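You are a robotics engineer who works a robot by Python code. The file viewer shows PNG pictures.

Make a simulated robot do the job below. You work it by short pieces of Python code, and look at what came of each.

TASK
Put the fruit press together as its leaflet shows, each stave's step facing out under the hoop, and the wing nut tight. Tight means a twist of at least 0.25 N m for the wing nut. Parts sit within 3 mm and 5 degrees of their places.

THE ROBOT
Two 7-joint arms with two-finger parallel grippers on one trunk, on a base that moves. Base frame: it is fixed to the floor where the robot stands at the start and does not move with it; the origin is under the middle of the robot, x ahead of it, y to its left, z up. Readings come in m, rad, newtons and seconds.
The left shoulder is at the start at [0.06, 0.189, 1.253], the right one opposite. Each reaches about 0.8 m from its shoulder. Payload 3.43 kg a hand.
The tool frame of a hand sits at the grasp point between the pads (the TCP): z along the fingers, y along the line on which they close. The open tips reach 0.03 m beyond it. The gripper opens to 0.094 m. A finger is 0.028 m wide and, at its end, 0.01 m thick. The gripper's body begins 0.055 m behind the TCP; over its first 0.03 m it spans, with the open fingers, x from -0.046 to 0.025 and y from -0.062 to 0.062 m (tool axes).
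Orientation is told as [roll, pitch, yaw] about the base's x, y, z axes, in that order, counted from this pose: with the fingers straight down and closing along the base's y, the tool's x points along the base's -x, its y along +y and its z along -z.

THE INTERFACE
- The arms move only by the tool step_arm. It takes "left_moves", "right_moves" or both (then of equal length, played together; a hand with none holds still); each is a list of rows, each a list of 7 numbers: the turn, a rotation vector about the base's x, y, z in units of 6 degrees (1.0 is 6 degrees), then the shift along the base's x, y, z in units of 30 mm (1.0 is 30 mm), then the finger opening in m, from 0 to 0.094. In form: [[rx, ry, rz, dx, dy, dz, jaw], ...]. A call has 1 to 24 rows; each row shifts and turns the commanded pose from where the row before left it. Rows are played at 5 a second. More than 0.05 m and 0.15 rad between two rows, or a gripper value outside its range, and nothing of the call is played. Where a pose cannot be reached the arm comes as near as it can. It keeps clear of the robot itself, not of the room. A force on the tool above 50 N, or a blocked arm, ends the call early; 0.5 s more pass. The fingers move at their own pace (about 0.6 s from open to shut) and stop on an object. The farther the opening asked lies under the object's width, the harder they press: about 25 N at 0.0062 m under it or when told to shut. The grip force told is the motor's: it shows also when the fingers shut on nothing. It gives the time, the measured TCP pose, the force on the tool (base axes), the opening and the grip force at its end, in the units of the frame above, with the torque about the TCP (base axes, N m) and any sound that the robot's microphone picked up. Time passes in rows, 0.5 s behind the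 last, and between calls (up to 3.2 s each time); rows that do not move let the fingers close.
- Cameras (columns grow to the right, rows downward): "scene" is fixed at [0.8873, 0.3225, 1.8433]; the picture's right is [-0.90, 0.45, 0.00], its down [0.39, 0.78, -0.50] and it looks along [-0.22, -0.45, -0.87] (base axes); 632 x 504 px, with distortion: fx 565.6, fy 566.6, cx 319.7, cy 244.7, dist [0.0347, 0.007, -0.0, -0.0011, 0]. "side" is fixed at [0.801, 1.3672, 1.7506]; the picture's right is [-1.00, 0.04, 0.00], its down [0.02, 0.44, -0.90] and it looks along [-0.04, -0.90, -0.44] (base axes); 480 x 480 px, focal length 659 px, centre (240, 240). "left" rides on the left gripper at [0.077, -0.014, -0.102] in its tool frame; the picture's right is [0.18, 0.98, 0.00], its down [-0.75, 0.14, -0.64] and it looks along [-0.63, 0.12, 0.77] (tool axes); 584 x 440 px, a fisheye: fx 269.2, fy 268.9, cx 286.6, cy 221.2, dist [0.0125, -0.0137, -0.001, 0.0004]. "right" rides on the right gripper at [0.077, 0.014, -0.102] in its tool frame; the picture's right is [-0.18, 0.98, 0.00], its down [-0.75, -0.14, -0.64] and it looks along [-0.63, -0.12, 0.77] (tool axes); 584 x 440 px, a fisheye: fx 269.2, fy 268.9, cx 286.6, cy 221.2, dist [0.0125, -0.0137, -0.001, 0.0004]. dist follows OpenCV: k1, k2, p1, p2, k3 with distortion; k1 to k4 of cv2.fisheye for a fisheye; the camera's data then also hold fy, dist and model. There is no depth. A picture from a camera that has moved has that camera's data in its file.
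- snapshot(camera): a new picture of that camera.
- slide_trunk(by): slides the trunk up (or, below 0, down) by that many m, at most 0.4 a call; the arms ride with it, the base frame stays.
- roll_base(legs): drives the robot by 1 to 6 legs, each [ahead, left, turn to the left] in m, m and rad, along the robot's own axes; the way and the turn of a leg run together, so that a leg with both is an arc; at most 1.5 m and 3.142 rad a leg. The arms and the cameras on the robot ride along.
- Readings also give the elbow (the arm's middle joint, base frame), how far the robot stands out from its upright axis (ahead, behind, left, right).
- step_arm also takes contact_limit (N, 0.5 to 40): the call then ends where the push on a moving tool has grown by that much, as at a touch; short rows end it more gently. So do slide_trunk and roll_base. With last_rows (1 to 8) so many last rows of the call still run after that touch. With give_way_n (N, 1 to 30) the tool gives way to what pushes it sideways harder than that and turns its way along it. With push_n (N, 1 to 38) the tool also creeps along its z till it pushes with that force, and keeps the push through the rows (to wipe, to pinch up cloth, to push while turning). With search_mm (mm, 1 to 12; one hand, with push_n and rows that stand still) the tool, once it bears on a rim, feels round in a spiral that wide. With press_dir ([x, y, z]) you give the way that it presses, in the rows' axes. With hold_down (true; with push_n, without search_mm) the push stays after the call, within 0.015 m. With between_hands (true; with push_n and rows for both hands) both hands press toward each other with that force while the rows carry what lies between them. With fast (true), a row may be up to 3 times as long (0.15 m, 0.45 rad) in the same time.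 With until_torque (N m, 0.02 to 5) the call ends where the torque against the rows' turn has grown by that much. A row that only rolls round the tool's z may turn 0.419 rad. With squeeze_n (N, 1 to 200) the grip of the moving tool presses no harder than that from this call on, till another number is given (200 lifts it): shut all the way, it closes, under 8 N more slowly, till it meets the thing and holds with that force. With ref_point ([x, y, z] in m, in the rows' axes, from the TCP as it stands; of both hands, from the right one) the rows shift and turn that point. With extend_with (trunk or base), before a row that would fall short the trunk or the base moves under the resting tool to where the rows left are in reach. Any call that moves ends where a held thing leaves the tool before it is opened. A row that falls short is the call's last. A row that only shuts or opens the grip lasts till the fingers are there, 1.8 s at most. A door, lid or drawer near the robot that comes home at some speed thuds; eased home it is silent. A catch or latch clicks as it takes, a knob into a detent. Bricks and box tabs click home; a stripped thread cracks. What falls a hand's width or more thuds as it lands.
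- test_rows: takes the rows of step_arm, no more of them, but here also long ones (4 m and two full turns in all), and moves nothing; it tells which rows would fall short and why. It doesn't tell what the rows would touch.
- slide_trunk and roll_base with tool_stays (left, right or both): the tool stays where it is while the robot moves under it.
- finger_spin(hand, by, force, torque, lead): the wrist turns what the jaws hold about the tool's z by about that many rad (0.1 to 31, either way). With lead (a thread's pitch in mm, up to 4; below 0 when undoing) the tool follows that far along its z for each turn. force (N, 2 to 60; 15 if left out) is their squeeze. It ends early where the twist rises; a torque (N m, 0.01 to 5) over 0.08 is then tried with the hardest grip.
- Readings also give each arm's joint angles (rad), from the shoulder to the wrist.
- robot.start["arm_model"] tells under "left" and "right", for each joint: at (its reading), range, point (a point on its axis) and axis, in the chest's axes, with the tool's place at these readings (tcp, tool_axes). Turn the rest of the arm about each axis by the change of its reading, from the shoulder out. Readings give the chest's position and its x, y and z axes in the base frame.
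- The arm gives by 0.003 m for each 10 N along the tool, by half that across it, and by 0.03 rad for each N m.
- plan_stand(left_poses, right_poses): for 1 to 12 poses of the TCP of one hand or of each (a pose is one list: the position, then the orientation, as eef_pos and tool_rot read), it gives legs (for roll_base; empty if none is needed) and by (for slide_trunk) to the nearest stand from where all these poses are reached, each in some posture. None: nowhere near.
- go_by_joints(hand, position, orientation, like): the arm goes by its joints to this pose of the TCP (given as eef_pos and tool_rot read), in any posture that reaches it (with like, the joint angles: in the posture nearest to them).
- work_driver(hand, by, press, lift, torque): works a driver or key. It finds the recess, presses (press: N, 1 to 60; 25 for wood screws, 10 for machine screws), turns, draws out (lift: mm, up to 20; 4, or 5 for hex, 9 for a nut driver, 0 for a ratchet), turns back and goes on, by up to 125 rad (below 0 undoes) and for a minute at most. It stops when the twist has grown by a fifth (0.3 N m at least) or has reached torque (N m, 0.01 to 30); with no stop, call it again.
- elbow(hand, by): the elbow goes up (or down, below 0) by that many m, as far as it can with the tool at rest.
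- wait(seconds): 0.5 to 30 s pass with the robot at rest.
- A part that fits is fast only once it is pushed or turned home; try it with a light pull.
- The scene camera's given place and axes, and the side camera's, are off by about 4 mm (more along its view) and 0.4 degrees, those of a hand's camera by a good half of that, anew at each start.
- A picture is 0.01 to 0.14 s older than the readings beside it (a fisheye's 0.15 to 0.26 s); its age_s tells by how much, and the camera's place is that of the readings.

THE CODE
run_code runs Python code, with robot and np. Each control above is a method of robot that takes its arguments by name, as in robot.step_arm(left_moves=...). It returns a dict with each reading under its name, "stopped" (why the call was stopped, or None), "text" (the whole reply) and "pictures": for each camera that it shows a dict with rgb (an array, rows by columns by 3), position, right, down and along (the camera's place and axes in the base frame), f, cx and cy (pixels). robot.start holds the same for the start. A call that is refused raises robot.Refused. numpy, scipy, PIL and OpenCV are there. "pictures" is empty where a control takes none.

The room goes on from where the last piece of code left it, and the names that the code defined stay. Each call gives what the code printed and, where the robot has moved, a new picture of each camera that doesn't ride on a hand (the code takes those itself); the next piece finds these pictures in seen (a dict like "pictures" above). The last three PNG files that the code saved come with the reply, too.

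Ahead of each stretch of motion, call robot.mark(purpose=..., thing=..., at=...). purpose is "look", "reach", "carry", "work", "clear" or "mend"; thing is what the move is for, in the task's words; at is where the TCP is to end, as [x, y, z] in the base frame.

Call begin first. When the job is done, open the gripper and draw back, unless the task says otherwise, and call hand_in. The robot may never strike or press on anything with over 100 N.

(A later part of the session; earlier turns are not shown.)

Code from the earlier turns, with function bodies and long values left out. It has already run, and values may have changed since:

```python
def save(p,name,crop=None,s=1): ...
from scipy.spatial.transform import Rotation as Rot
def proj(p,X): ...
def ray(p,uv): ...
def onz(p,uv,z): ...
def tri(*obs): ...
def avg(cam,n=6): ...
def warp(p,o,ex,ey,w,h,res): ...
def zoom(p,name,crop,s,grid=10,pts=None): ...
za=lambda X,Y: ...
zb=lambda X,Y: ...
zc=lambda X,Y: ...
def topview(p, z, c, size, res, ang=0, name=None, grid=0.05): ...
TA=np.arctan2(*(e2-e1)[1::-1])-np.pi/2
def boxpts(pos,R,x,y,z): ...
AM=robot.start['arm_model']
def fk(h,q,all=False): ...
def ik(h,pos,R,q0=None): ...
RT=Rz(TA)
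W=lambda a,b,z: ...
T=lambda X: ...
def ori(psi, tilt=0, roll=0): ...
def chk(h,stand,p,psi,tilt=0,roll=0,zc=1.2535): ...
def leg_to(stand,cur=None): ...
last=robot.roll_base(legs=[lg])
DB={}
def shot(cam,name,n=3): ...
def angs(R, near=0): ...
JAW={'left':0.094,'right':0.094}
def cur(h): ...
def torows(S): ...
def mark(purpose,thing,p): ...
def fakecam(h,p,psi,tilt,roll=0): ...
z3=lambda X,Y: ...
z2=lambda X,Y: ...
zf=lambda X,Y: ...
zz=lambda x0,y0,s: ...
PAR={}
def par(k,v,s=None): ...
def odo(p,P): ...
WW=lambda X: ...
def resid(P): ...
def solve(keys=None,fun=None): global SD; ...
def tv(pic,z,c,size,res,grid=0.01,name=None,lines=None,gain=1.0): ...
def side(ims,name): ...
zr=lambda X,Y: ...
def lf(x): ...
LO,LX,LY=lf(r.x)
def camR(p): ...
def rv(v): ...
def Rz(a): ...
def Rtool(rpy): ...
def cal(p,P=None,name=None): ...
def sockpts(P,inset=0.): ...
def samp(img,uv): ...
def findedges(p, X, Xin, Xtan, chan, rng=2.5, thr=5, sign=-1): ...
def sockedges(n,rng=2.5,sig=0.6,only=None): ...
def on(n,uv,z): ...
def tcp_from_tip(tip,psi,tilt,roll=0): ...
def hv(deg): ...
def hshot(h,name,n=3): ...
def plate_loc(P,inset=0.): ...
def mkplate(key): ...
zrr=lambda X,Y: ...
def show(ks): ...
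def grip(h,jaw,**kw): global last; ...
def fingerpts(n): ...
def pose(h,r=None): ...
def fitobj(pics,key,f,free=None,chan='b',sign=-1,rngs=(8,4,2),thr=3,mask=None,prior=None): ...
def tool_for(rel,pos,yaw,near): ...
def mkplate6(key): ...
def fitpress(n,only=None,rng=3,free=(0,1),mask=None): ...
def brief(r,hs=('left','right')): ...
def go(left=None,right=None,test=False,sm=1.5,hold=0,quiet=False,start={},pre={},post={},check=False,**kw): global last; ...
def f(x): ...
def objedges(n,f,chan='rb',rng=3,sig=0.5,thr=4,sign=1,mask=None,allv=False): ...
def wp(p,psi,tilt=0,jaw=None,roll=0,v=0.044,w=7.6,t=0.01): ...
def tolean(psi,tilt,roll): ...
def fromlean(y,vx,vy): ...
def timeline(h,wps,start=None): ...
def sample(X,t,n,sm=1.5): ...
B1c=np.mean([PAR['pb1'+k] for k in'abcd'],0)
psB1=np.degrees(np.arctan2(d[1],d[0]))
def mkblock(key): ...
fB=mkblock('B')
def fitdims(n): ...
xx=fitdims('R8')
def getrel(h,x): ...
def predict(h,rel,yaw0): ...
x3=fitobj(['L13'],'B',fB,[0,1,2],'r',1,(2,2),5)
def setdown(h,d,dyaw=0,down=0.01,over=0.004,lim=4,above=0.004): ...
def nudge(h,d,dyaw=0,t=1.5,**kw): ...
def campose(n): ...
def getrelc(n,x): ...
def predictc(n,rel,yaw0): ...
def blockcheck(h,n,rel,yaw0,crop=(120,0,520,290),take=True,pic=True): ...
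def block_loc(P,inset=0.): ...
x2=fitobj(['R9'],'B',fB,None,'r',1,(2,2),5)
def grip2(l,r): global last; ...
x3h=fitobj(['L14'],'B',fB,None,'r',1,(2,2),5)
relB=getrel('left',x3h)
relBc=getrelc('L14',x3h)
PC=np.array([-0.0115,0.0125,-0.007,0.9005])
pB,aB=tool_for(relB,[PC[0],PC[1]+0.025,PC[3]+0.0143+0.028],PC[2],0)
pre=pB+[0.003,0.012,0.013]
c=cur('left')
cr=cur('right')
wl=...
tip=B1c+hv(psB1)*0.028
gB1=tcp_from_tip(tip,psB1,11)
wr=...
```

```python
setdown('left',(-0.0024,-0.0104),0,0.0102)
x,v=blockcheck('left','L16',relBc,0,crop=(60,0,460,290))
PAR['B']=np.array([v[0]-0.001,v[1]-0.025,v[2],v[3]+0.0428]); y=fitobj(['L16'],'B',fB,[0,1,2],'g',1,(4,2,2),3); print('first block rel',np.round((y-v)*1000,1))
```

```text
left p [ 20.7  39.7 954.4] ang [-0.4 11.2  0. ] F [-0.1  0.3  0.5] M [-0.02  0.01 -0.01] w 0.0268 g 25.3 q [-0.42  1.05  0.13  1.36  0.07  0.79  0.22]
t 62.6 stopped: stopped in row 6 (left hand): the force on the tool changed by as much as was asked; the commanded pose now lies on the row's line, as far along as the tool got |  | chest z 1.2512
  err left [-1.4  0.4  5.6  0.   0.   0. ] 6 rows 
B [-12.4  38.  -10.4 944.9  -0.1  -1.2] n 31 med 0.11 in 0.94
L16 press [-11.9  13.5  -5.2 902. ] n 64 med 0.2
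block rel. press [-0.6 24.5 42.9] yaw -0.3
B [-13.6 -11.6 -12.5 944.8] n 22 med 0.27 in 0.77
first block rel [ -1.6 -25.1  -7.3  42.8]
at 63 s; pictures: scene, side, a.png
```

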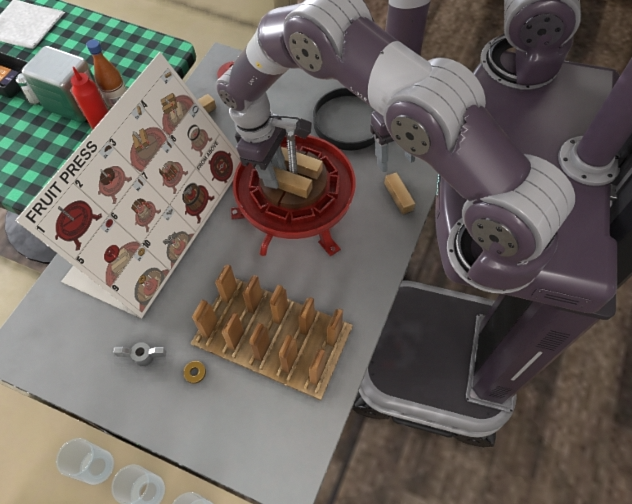

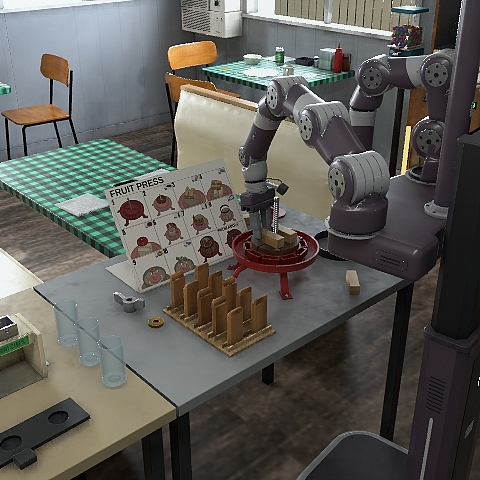

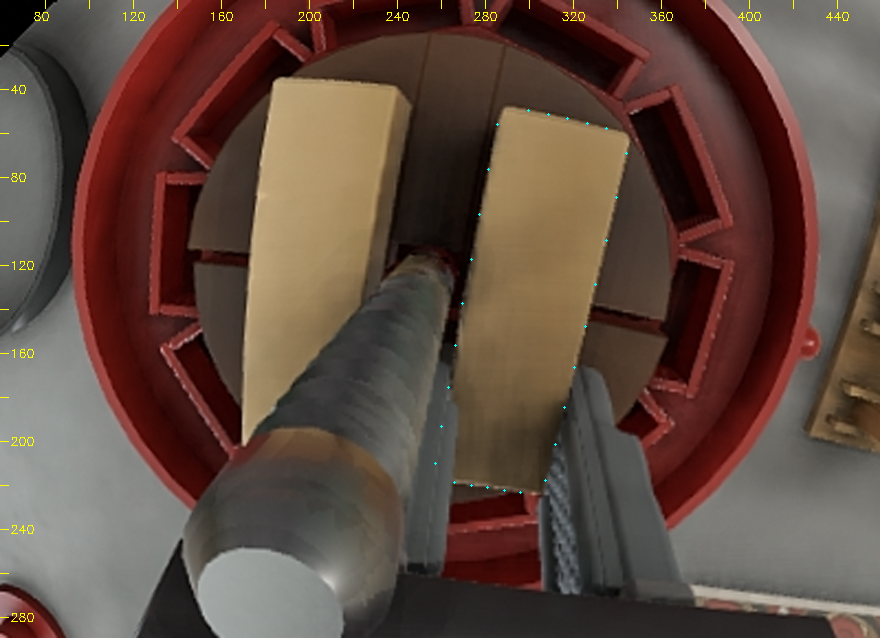

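```python
PAR['B']=np.array([B1c[0],B1c[1],np.radians(psB1),0.8295]); x1=fitobj(['R13'],'B',fB,[0,1,2],'r',1,(7,4,2),5)
psB1=np.degrees(x1[2]); tip=np.r_[x1[:2],0.8105]+hv(psB1)*0.028; gB1=tcp_from_tip(tip,psB1,11)
c=cur('left')
wl=[wp(c[:3]+[0.006,0,0.035],c[3],11,v=0.03),wp((0.02,0.14,1.03),10,6),wp((-0.06,0.29,1.05),40,0,0.04)]
wr=[wp(gB1+[0,0,0.03],psB1,11,0.054),wp(gB1,psB1,11)]
mark('reach','block',gB1)
go(wl,wr,check=True,pre={'left':0.035},post={'right':0.0})
hshot('right','R14'); hshot('left','L17')
x1h=fitobj(['R14'],'B',fB,[0,1,2],'r',1,(7,4,2),5); x1h=fitobj(['R14'],'B',fB,None,'r',1,(2,2),5)
relB=getrel('right',x1h); relBc=getrelc('R14',x1h); print(relB[0])
zoom(DB['L17'],'a.png',(60,0,520,290),3.5,20);
```

```text
B [-208.9  -97.2 -771.7  829.5] n 28 med 0.2 in 1.0
left p [ -58.8  290.9 1046.9] ang [40.2 -0.1 -0.1] F [ 0.6 -0.4 -0.1] M [ 0.    0.   -0.02] w 0.0402 g 0.1 q [ 0.19  0.5   0.28  1.92 -0.    0.45  0.38]
right p [-184.1 -120.5  841.1] ang [-44.2  11.1  -0.1] F [ 1.   0.2 -0.3] M [ 0.02 -0.03  0.01] w 0.027 g 24.9 q [-0.13  0.28  1.67  1.25  1.34  0.17 -0.31]
t 66.1 stopped: None |  | chest z 1.2532
  err left [ 1.2  0.9 -3.1  0.2 -0.1 -0.1] 10 rows 
  err right [ 0.7  0.2  1.2 -0.   0.1 -0.1] 10 rows 
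B [-209.7  -97.4 -776.8  829.5] n 23 med 0.28 in 0.91
B [-209.6  -97.4 -777.1  829.9] n 23 med 0.21 in 0.91
[ 0.0317 -0.0013  0.0176]
at 66 s; pictures: scene, side, a.png
```

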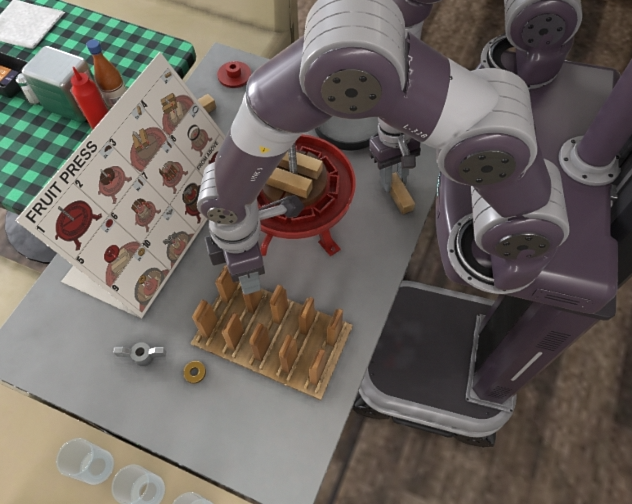

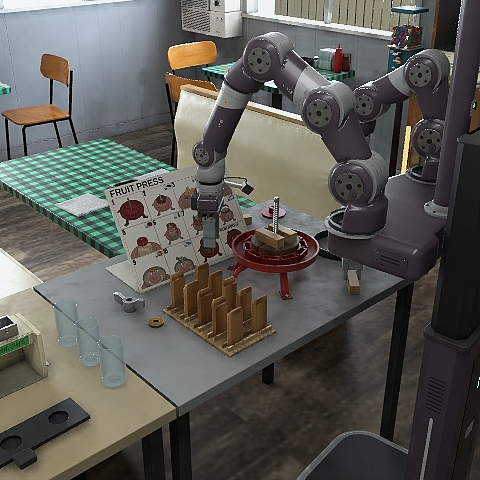

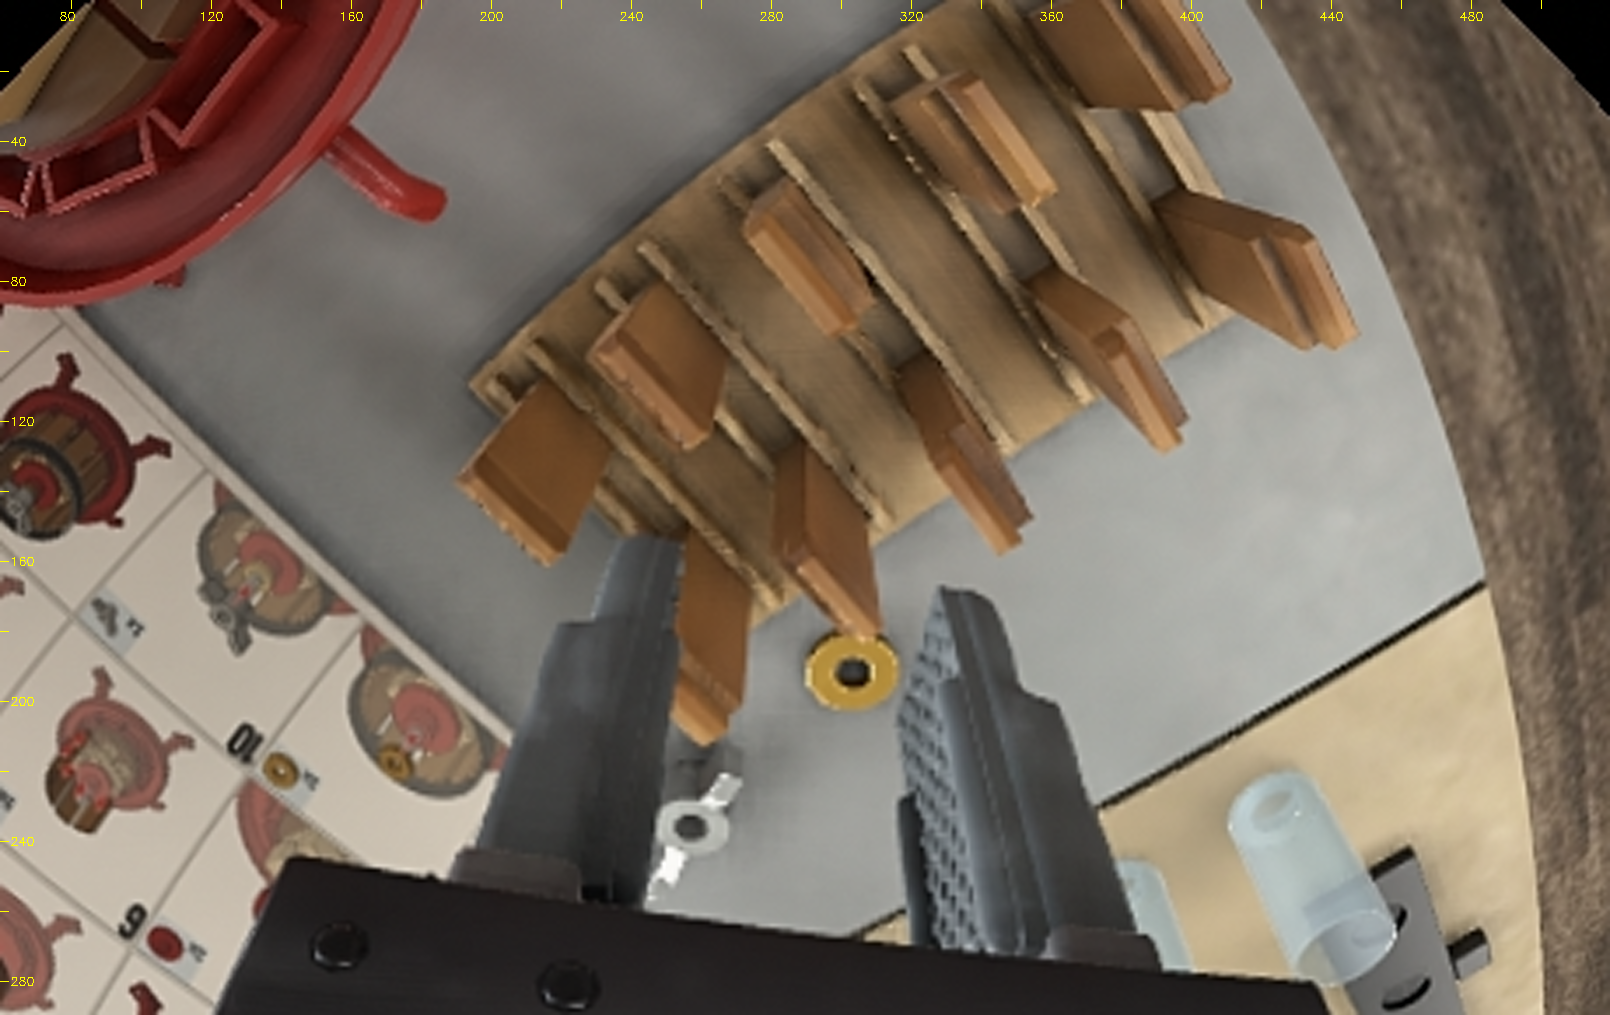

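```python
PC=np.array([-0.012,0.014,-0.007,0.901])
pB,aB=tool_for(relB,[PC[0]-0.025,PC[1],PC[3]+0.0143+0.0565],PC[2]-np.pi/2,-90); print(pB,aB)
pre=pB+[-0.012,-0.003,0.013]; c=cur('right')
wr=[wp(c[:3]+[0.005,0,0.07],c[3]-5,11),wp((-0.135,-0.09,0.995),-72,11),wp(pre+[-0.03,-0.012,0.006],aB[0],11),wp(pre,aB[0],aB[1],v=0.03)]
mark('carry','block',pB)
go(None,wr,check=True)
x,v=blockcheck('right','R15',relBc,-np.pi/2,crop=(120,0,520,290))
```

```text
[-0.0358 -0.0205  0.983 ] (np.float64(-90.12025918930513), np.float64(11.115381225537968), np.float64(-0.05729577951308237))
right p [-45.8 -23.  996.8] ang [-90.2  10.9   0.1] F [-0.8  0.4 -0.3] M [-0.01 -0.02  0.  ] w 0.0269 g 25.2 q [-0.3   0.77  0.    2.18  1.01  0.2   1.01]
t 68.9 stopped: None |  | chest z 1.2527
  err right [ 1.9  0.5  0.8 -0.1 -0.2  0.1] 10 rows 
B [  -46.4    10.1 -1570.9   985.6    -1.5    -6.7] n 28 med 0.11 in 1.0
R15 press [-10.9  15.2  -7.2 900.1] n 58 med 0.11
block rel. press [-35.5  -5.3  85.6] yaw -89.59
at 69 s; pictures: scene, side, a.png
```

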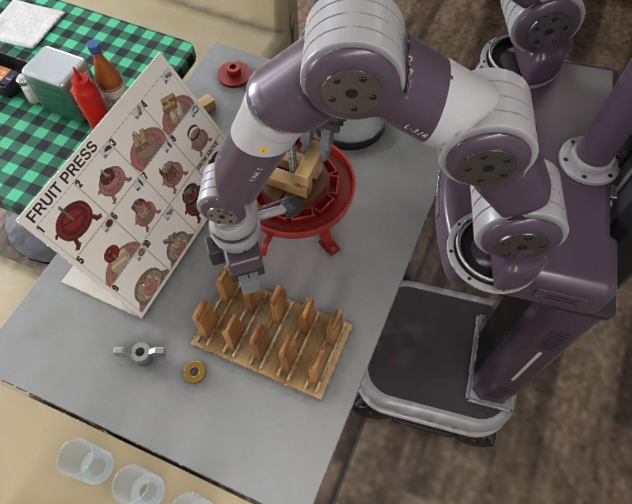

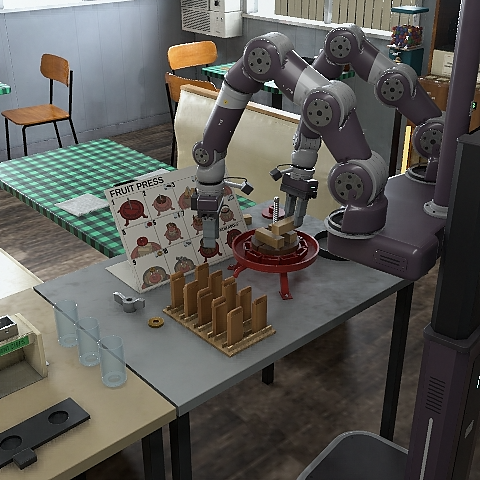

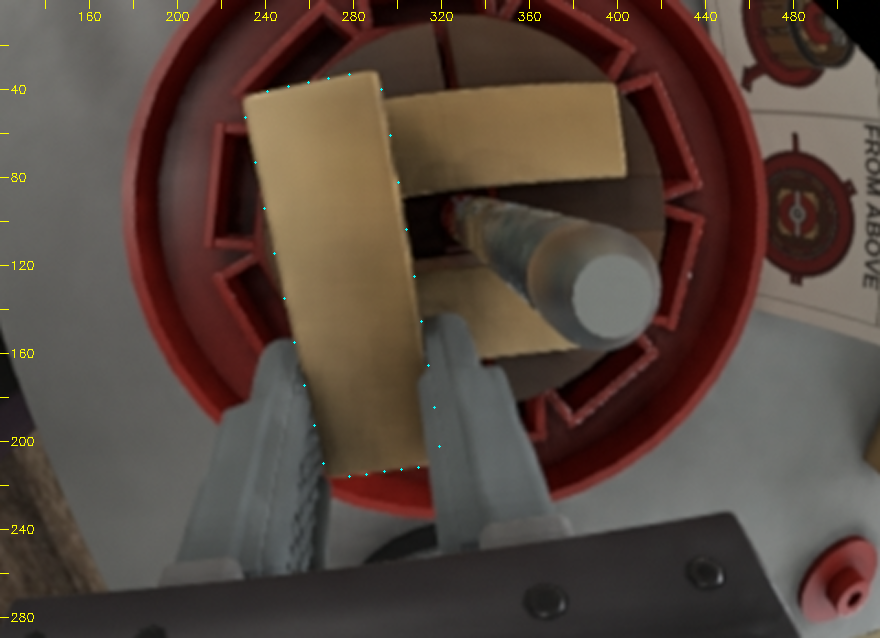

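```python
setdown('right',(0.0104,0.0052),-0.3,0.0142)
x,v=blockcheck('right','R16',relBc,-np.pi/2,crop=(120,0,520,290))
```

```text
right p [-37.3 -19.2 982.2] ang [-90.2  10.9   0.1] F [ 0.3 -0.4 -0.1] M [-0.01 -0.   -0.03] w 0.0269 g 25.0 q [-0.3   0.82  0.01  2.13  1.02  0.2   1.  ]
t 70.8 stopped: stopped in row 7 (right hand): the force on the tool changed by as much as was asked; the commanded pose now lies on the row's line, as far along as the tool got |  | chest z 1.2527
  err right [-1.8 -1.5  3.6  0.3  0.   0. ] 7 rows 
B [  -37.5    14.9 -1570.7   971.3    -0.3    -6. ] n 28 med 0.1 in 1.0
R16 press [-11.3  15.3  -8.6 900.3] n 52 med 0.14
block rel. press [-26.2  -0.7  71. ] yaw -89.5
at 71 s; pictures: scene, side, a.png
```

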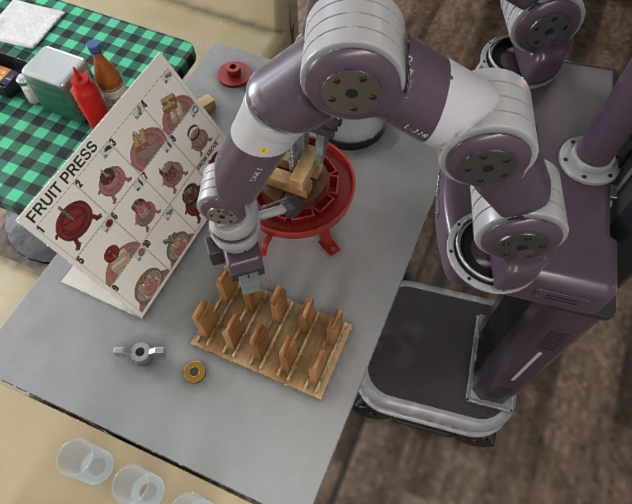

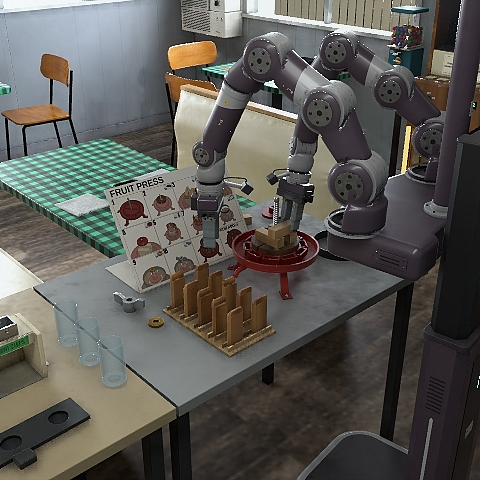

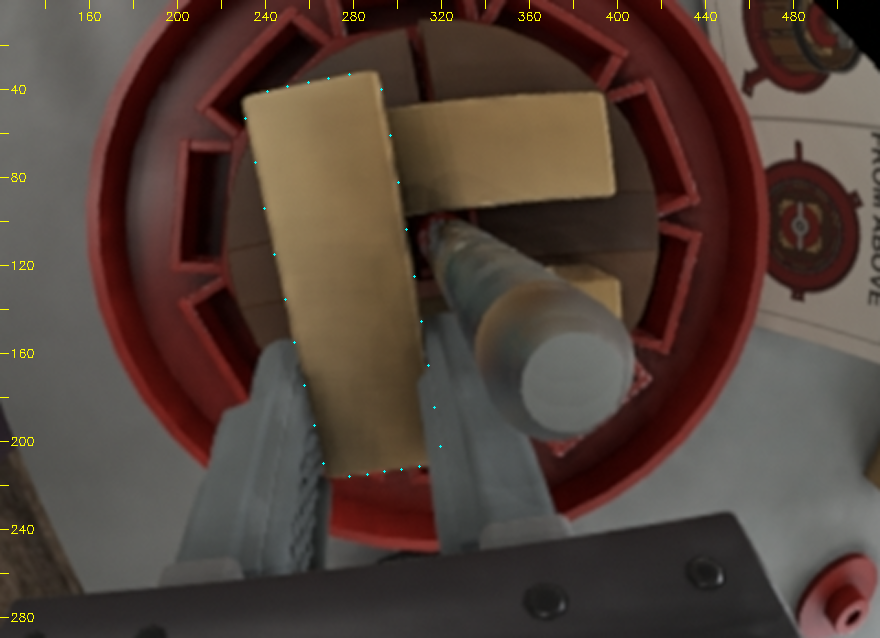

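```python
side([tv(n,0.830,(0.31,-0.21),(0.28,0.2),0.0005,gain=1.2) for n in('R5','R15','R2')],'a.png')
print(T(np.r_[last['robot x, y, heading'][:2],0]),np.degrees(last['robot x, y, heading'][2]-TA))
# chest and column edges from the two fixed cameras
D4=shot('side','D4',3);S4=shot('scene','S4',3)
side([zoom(D4,None,(310,150,480,480),3,20),zoom(S4,None,(400,20,632,460),2.25,20)],'b.png')
```

```text
[-0.4325 -0.0223  0.    ] 8.110309251179126
at 71 s; pictures: a.png, b.png
```

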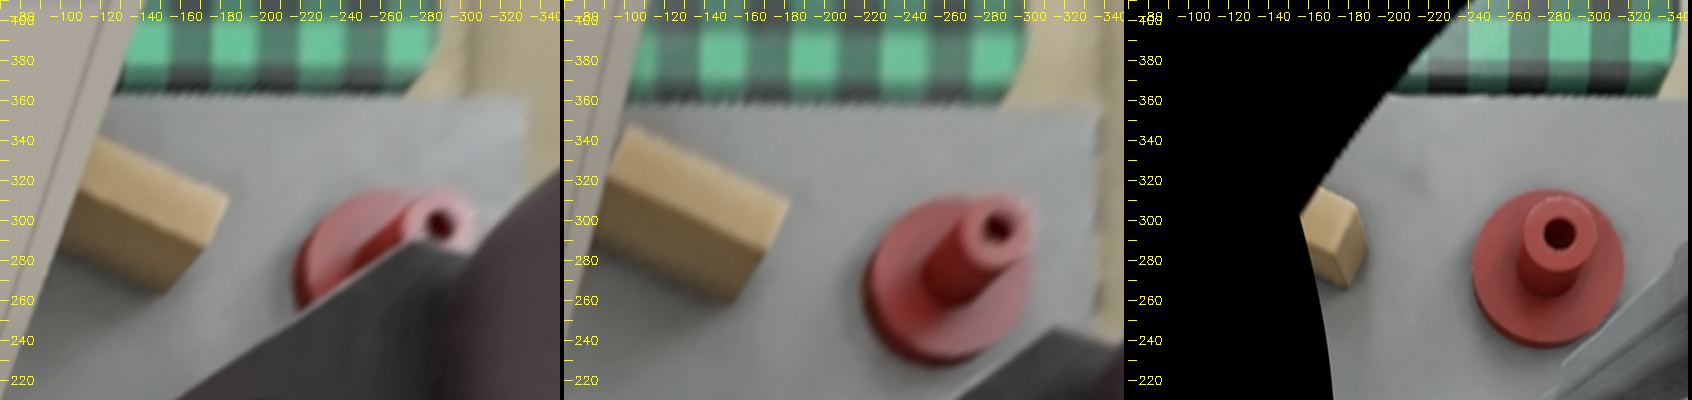

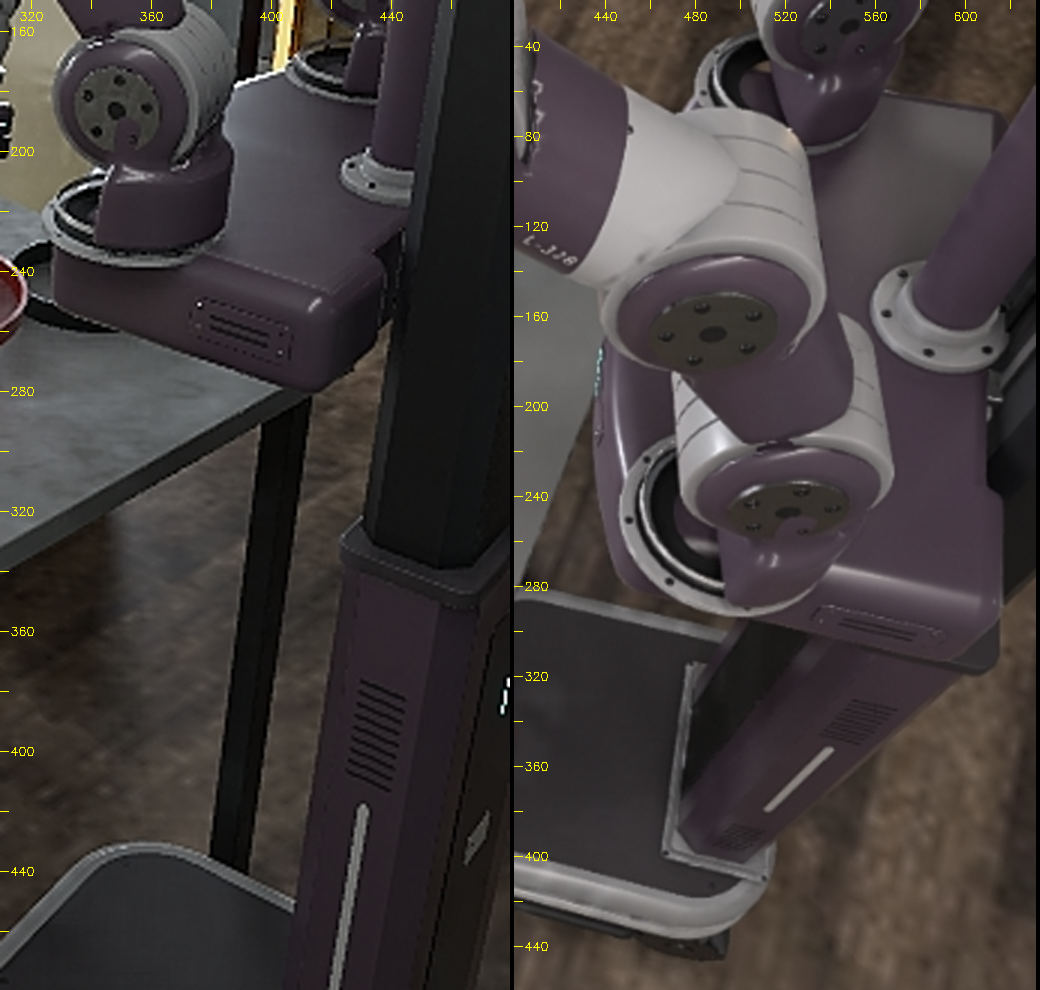

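```python
def onplane(c,uv,o,n):
    d=ray(c,uv); return c['position']+d*((o-c['position'])@n)/(d@n)
LN=np.cross(LX,LY); print('leaflet top right',T(onplane(cal('L2'),zr(1248,150),LO,LN)),'low right',T(onplane(cal('R5'),zz(60,0,3)(1020,440),LO,LN)))
def chk(h,stand,p,psi,tilt=0,roll=0,zc=1.2535):
    Rs=Rz(np.radians(stand[2])); pos=Rs.T@(np.array(p)-np.array([stand[0],stand[1],zc])); R=Rs.T@ori(psi,tilt,roll)
    q0=np.array(AM[h]['at']); sh=np.array(AM[h]['point'][0]); az=np.arctan2(pos[1]-sh[1],pos[0]-sh[0])
    q0[0]=(1 if h=='left' else -1)*az; rel=(np.radians(psi-stand[2])-az+np.pi)%(2*np.pi)-np.pi; q0[6]=rel if h=='left' else -rel
    best=None
    for s in(1,-1):
        q0[6]=s*q0[6]; q,e=ik(h,pos,R,q0)
        if best is None or e<best[1]-1e-4: best=(q,e)
    return np.round(best[0],2),round(best[1]*1000,1)
for stand in[(-0.30,-0.02,8)]:
    for k,(p,psi,tl) in {'B4':((0.302,-0.167,0.84),-115,11),'B4pre':((0.29,-0.18,0.93),-115,11),'red':((0.292,-0.286,0.843),-90,0),'redhi':((0.292,-0.286,0.92),-90,0),'L2':((0.013,-0.02,0.983),-90,11),'L2hi':((0.02,-0.06,1.02),-90,11)}.items(): print(k,*chk('right',stand,p,psi,tl))
```

```text
leaflet top right [ 0.2995 -0.0594  1.0653] low right [ 0.1516 -0.0546  0.7925]
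B4 [0.15 1.42 0.18 0.92 0.33 0.57 1.73] 0.0
B4pre [0.17 1.05 0.33 1.12 0.32 0.59 1.71] 0.0
red [ 0.31  1.5   0.04  0.92 -0.    0.68  1.4 ] 0.0
redhi [ 0.31  1.19  0.23  1.   -0.    0.73  1.4 ] 0.0
L2 [-0.41 -0.1   1.36  1.55  0.61  0.29  1.53] 0.0
L2hi [-0.26 -0.14  1.17  1.76  0.58  0.33  1.42] 0.0
at 71 s; pictures: none, as the robot has not moved
```

```python
nudge('right',(0.0012,0.0006,0),post={'right':0.037})
c=cur('right')
wr=[wp(c[:3]+[0,-0.007,0.035],c[3],11,v=0.03),wp((-0.01,-0.15,1.01),-98,11),wp((0.15,-0.20,0.96),-115,11,0.054)]
mark('reach','block',(0.302,-0.167,0.84))
go(None,wr,check=True)
lg=leg_to((-0.30,-0.02,8.1)); print(lg)
last=robot.roll_base(legs=[lg]); brief(last); print(T(np.r_[last['robot x, y, heading'][:2],0]),np.degrees(last['robot x, y, heading'][2]-TA))
hshot('right','R17'); hshot('left','L18')
side([zoom(DB['R17'],None,(60,0,540,290),2,20),tv('R17',0.830,(0.31,-0.21),(0.28,0.2),0.00035)],'a.png')
```

```text
right p [-36.2 -18.7 984.2] ang [-90.5  10.8   0.2] F [ 0.4  0.2 -0.2] M [0.01 0.03 0.02] w 0.0372 g 0.2 q [-0.29  0.82  0.    2.13  1.    0.21  1.03]
t 71.7 stopped: None |  | chest z 1.2527
  err right [-0.2 -0.   2.  -0.3 -0.1  0.1] 2 rows 
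right p [ 150.3 -198.6  958. ] ang [-115.    11.1    0.3] F [0.4 0.6 0. ] M [-0.01  0.02  0.02] w 0.0538 g 0.0 q [ 0.21  1.19 -0.17  1.52  0.35  0.56  1.64]
t 75.0 stopped: None |  | chest z 1.2523
  err right [ 0.3  1.4 -2.  -0.   0.1  0.3] 10 rows 
[0.13150502551581147, -0.01644011683709286, -0.00017993037649088883]
left p [  72.6  292.9 1046.4] ang [40.  -0.1 -0.2] F [0.7 0.4 0.7] M [ 0.   -0.06 -0.03] w 0.0402 g 0.0 q [ 0.19  0.48  0.3   1.9  -0.    0.45  0.38]
right p [ 280.9 -194.8  957.5] ang [-115.    11.1    0.3] F [-0.7  0.4  0.5] M [-0.03 -0.03 -0.02] w 0.0538 g 0.2 q [ 0.21  1.19 -0.17  1.52  0.35  0.55  1.64]
t 76.8 stopped: None |  | chest z 1.2527
[-0.3011 -0.0191  0.    ] 7.938421912639879
at 77 s; pictures: scene, side, a.png
```

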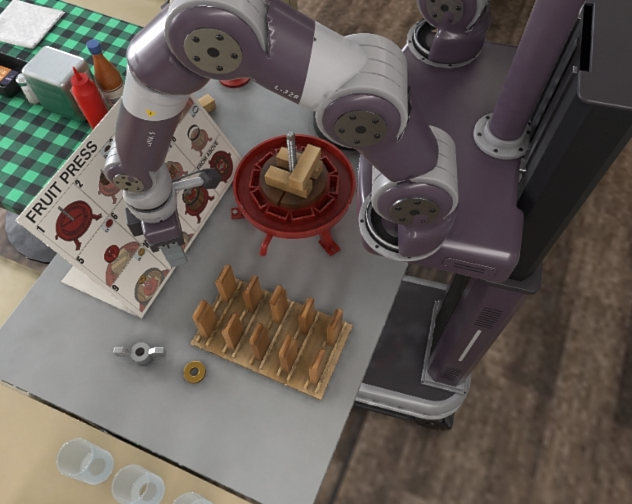

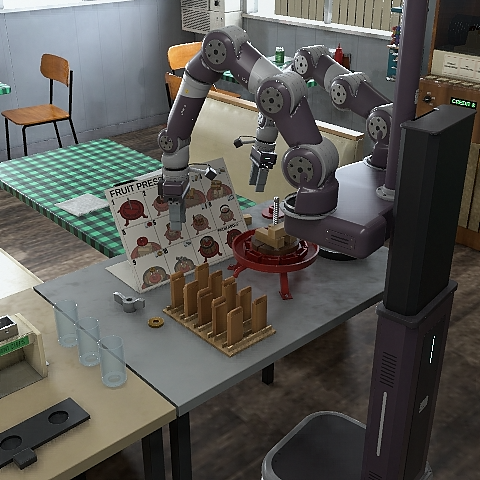

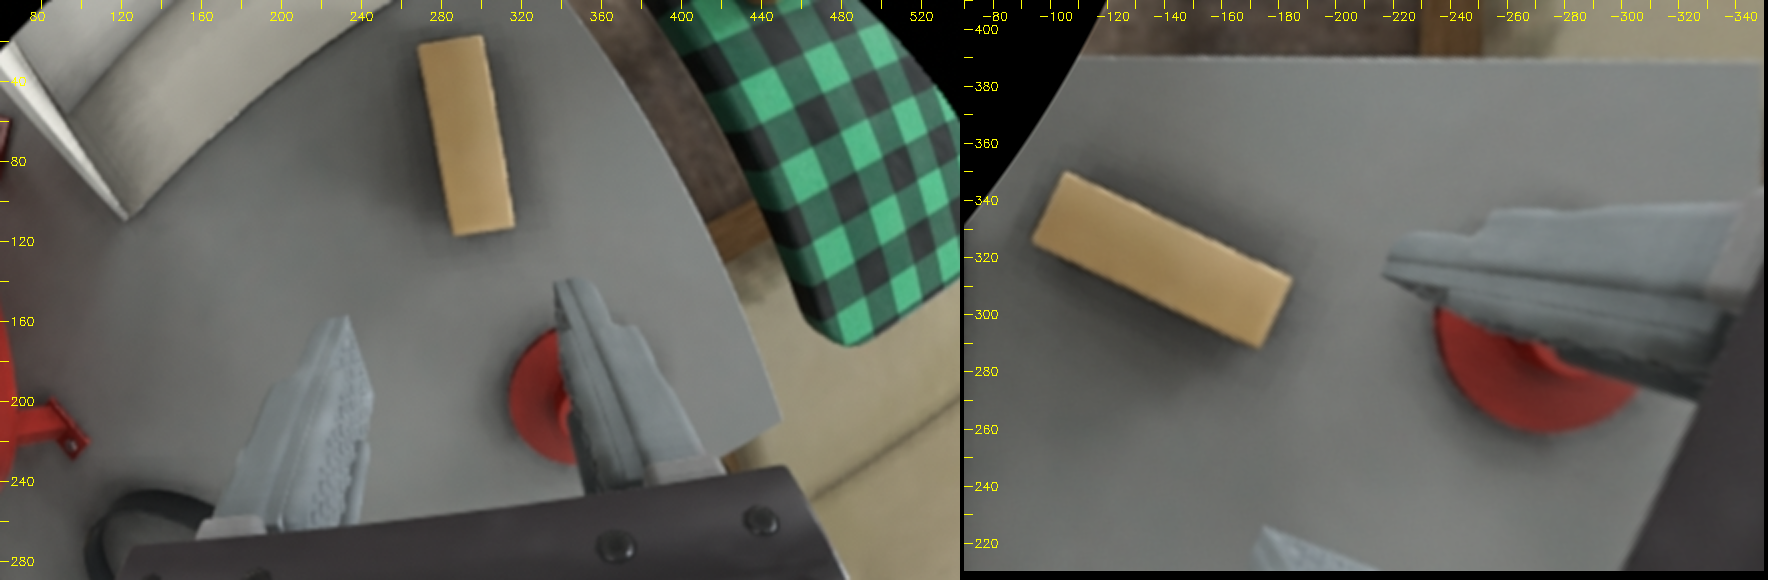

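```python
PAR['B']=np.array([0.3185,-0.1395,np.radians(-115.5),0.8295]); x4=fitobj(['R17'],'B',fB,[0,1,2],'r',1,(5,3,2),5)
psB4=np.degrees(x4[2]); tip=np.r_[x4[:2],0.8105]+hv(psB4)*0.028; gB4=tcp_from_tip(tip,psB4,11)
mark('reach','block',gB4)
go(None,[wp(gB4+[-0.002,-0.004,0.045],psB4,11),wp(gB4,psB4,11,v=0.03)],check=True,post={'right':0.0})
assert 0.025<last['right_gripper_width']<0.029
hshot('right','R18')
x4h=fitobj(['R18'],'B',fB,[0,1,2],'r',1,(7,4,2),5); x4h=fitobj(['R18'],'B',fB,None,'r',1,(2,2),5)
relB=getrel('right',x4h); relBc=getrelc('R18',x4h); print(relB[0])
PC=np.array([-0.011,0.015,-0.007,0.9005])
pB,aB=tool_for(relB,[PC[0]+0.025,PC[1],PC[3]+0.0143+0.0565],PC[2]-np.pi/2,-90); print(pB,aB)
pre=pB+[0.012,-0.003,0.013]; c=cur('right')
wr=[wp(c[:3]+[-0.01,-0.025,0.05],c[3],11),wp((0.20,-0.215,0.96),-105,11),wp((0.09,-0.15,1.005),-93,11),wp(pre+[0.012,-0.05,0.006],aB[0],11),wp(pre,aB[0],aB[1],v=0.03)]
go(None,wr,test=True);
```

```text
B [  319.1  -139.1 -2010.4   829.5] n 28 med 0.15 in 0.96
right p [ 304.8 -169.9  839.8] ang [-114.9   11.2   -0.1] F [0.1 1.2 0.9] M [-0.    0.03  0.  ] w 0.0267 g 24.5 q [ 0.15  1.57 -0.16  1.12  0.34  0.55  1.7 ]
t 78.7 stopped: None |  | chest z 1.2528
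  err right [ 0.1 -0.2 -0.1  0.2  0.2 -0.1] 5 rows 
B [  316.6  -139.5 -2010.1   829.5] n 18 med 0.11 in 1.0
B [  316.6  -139.5 -2009.4   829.3] n 18 med 0.09 in 1.0
[ 0.0299 -0.0021  0.0166]
[ 0.016  -0.0176  0.9818] (np.float64(-90.21719435119743), np.float64(11.172677005051057), np.float64(-0.05729577951307601))
13 rows: every row is in reach
at 79 s; pictures: scene, side
```

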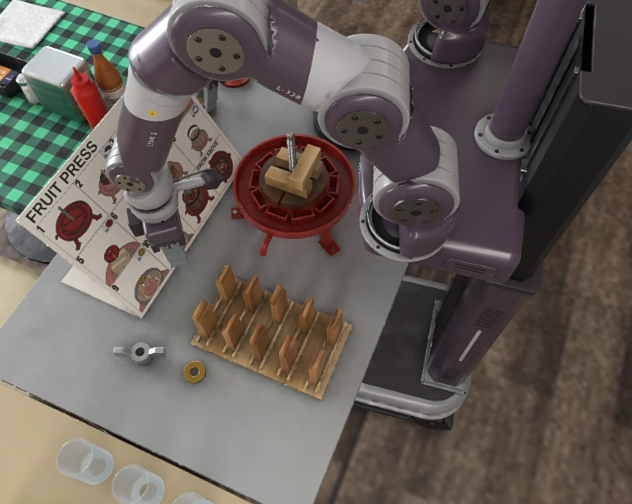

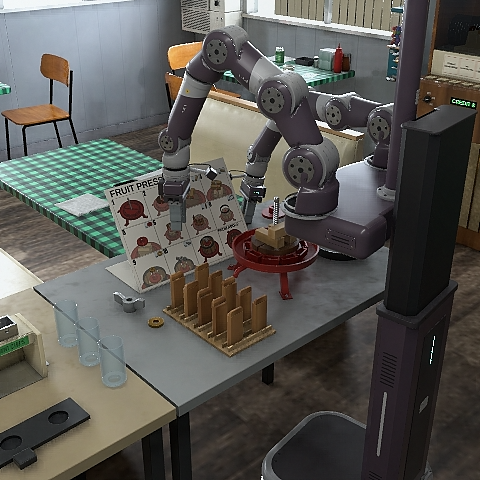

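```python
mark('carry','block',pB)
go(None,wr)
x,v=blockcheck('right','R19',relBc,-np.pi/2,crop=(80,0,480,290))
```

```text
right p [ 29.5 -23.6 994. ] ang [-90.6  10.8  -0.1] F [-0.1 -0.3 -1. ] M [-0.02  0.03  0.02] w 0.0267 g 24.8 q [-0.37  0.44  0.52  2.07  1.53  0.16  0.56]
t 82.4 stopped: None |  | chest z 1.257
  err right [ 1.5 -3.  -0.8 -0.4 -0.3 -0.1] 13 rows 
B [   27.     11.9 -1583.1   985.      1.2    -5.5] n 29 med 0.18 in 0.93
R19 press [-11.8  13.7  -7.7 900.9] n 46 med 0.09
block rel. press [38.8 -1.6 84.2] yaw -90.26
at 82 s; pictures: scene, side, a.png
```

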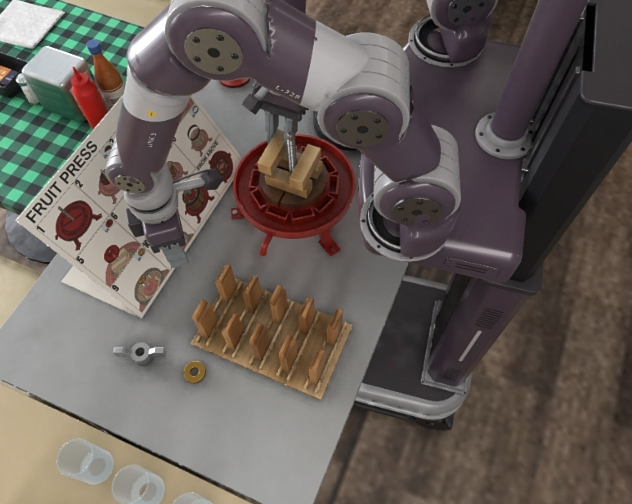

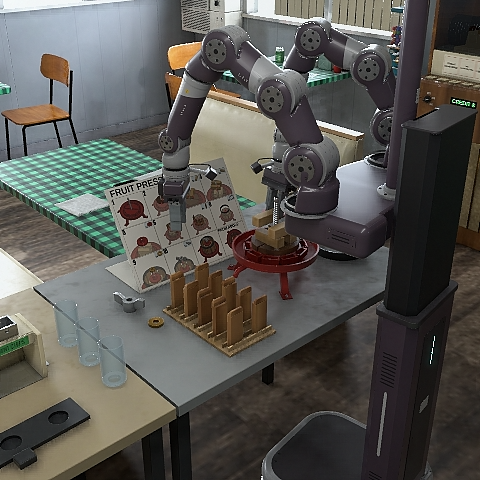

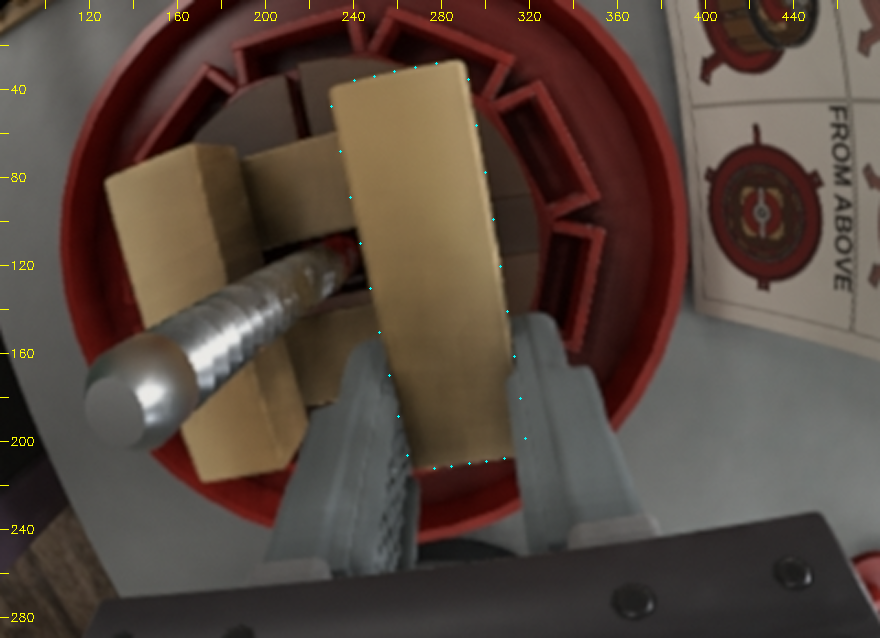

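```python
setdown('right',(-0.0138,0.0017),0.25,0.0132)
x,v=blockcheck('right','R20',relBc,-np.pi/2,crop=(80,0,480,290))
PAR['B']=np.array([v[0]-0.025,v[1],v[2]-np.pi/2,v[3]+0.071]); y=fitobj(['R19'],'B',fB,[0,1,2],'g',1,(4,2,2),3); print('third block',y)
```

```text
right p [ 14.2 -17.6 982. ] ang [-90.6  10.8  -0.1] F [ 0.4  0.7 -0.3] M [-0.03 -0.02 -0.01] w 0.0267 g 25.2 q [-0.41  0.35  0.73  1.97  1.65  0.16  0.49]
t 84.3 stopped: stopped in row 7 (right hand): the force on the tool changed by as much as was asked; the commanded pose now lies on the row's line, as far along as the tool got |  | chest z 1.2569
  err right [-1.5  4.2  5.2 -0.2 -0.  -0. ] 7 rows 
B [   13.     17.6 -1582.1   971.7     1.5    -5.5] n 29 med 0.13 in 0.97
R20 press [-11.2  16.   -8.2 900.7] n 52 med 0.13
block rel. press [24.2  1.8 71. ] yaw -90.18
B [  -38.7    48.2 -1572.2   971.7] n 15 med 0.09 in 0.93
third block [-0.0387  0.0482 -1.5722  0.9717]
at 84 s; pictures: scene, side, a.png
```

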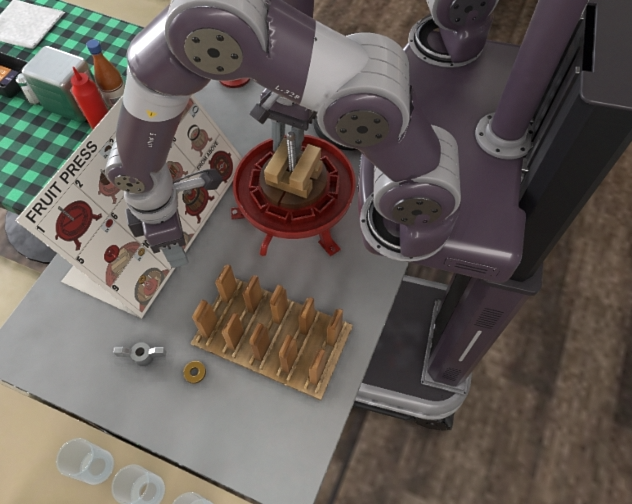

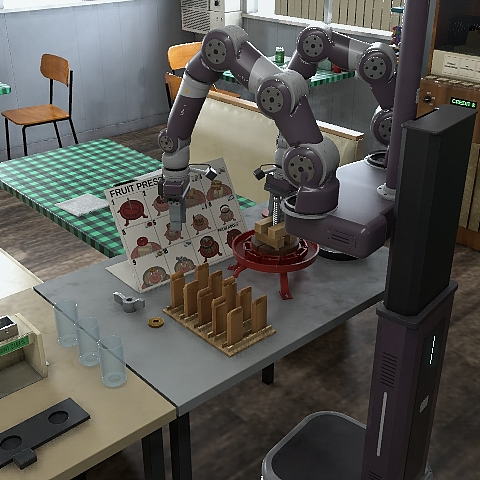

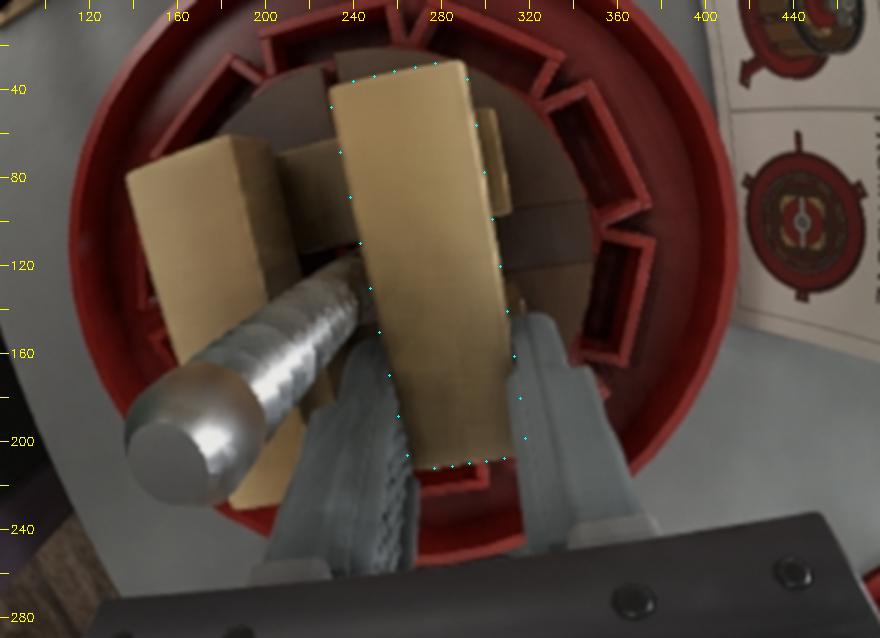

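```python
nudge('right',(0.0006,-0.0016,0),post={'right':0.035})
x,v=blockcheck('right','R21',relBc,-np.pi/2,crop=(80,0,480,290),pic=False)
PAR['B']=np.array([v[0]-0.025,v[1],v[2]-np.pi/2,v[3]+0.071]); y=fitobj(['R21'],'B',fB,[0,1,2],'g',1,(6,3,2),3); print('third block',np.round((y-v)*1000,1))
ideal=[]
for s in(-1,1):
    PAR['B']=np.r_[v[:2]+hv(np.degrees(v[2]))[:2]*0.025*s,v[2]-np.pi/2,v[3]+0.071]; ideal+=list(fB(PAR))
tv('R21',v[3]+0.071,v[:2],0.13,0.0002,name='a.png',lines=np.array(ideal));
```

```text
right p [ 12.9 -19.9 981.7] ang [-90.   11.   -0.1] F [-0.2  0.1 -0.1] M [-0.03 -0.    0.03] w 0.0349 g 0.1 q [-0.4   0.35  0.73  1.97  1.63  0.16  0.48]
t 85.2 stopped: None |  | chest z 1.257
  err right [-1.8 -0.6 -0.3  0.6  0.2 -0.1] 2 rows 
B [   14.     15.  -1573.5   972.5     6.6    -7.9] n 34 med 0.14 in 0.94
R21 press [-10.7  15.   -4.9 901.7] n 45 med 0.1
block rel. press [24.7  0.2 70.8] yaw -89.87
B [  -37.3    13.6 -1575.7   972.7] n 18 med 0.24 in 0.67
third block [  -26.5    -1.4 -1570.7    71. ]
at 85 s; pictures: scene, side, a.png
```

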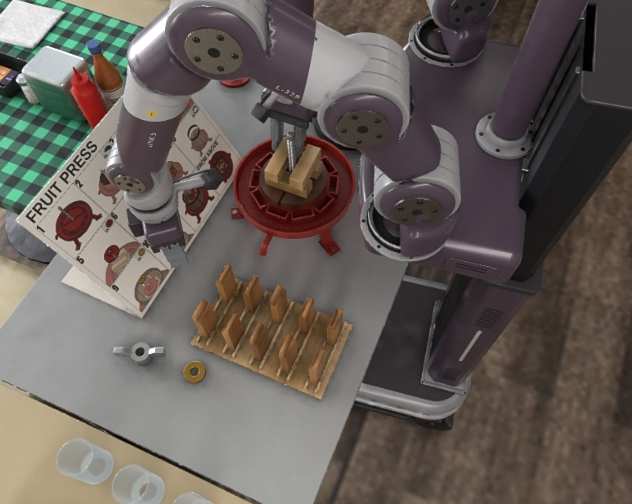

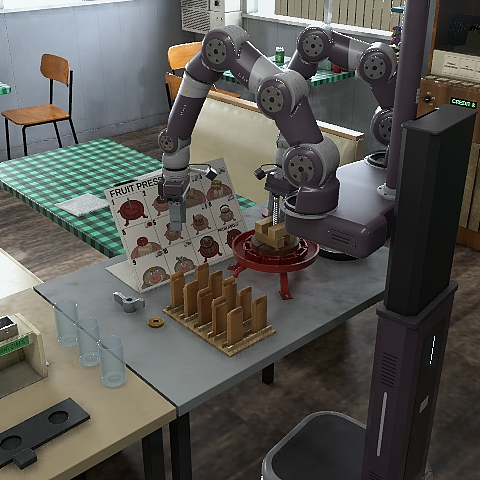

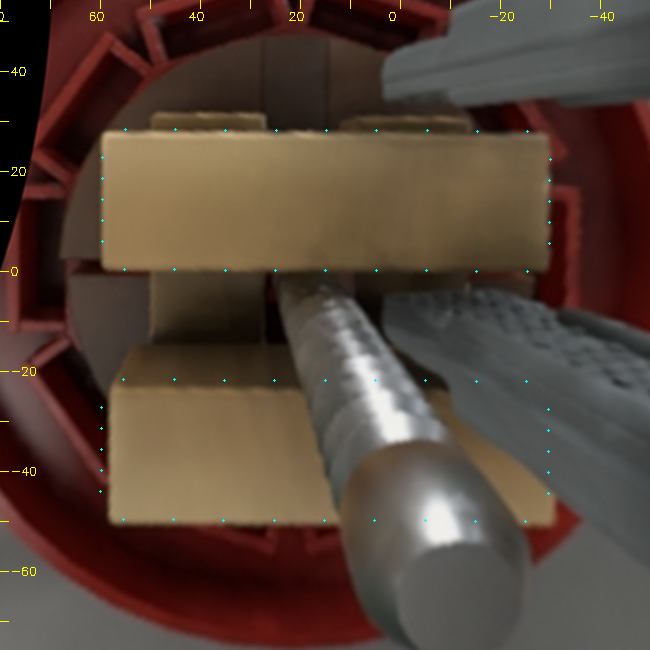

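```python
c=cur('right')
wr=[wp(c[:3]+[0,-0.007,0.036],c[3],11,v=0.03),wp((0.06,-0.13,1.02),-85,7),wp((0.27,-0.275,0.93),-70,0,0.06),wp((0.292,-0.286,0.895),-70,0,0.06)]
mark('reach','red plate',(0.292,-0.286,0.845))
go(None,wr,check=True)
hshot('right','R22')
side([zoom(DB['R22'],None,(160,40,420,270),3,20),tv('R22',0.8315,(0.292,-0.286),0.12,0.00018)],'a.png')
```

```text
right p [ 294.7 -286.4  895.1] ang [-70.5  -0.1   0.1] F [-0.2  0.2 -0.7] M [-0.    0.01 -0.01] w 0.0598 g 0.0 q [ 0.31  1.48 -0.24  1.21 -0.    0.69  1.06]
t 89.0 stopped: None |  | chest z 1.2556
  err right [ 2.7 -0.4  0.1 -0.5 -0.1  0.1] 13 rows
at 89 s; pictures: scene, side, a.png
```

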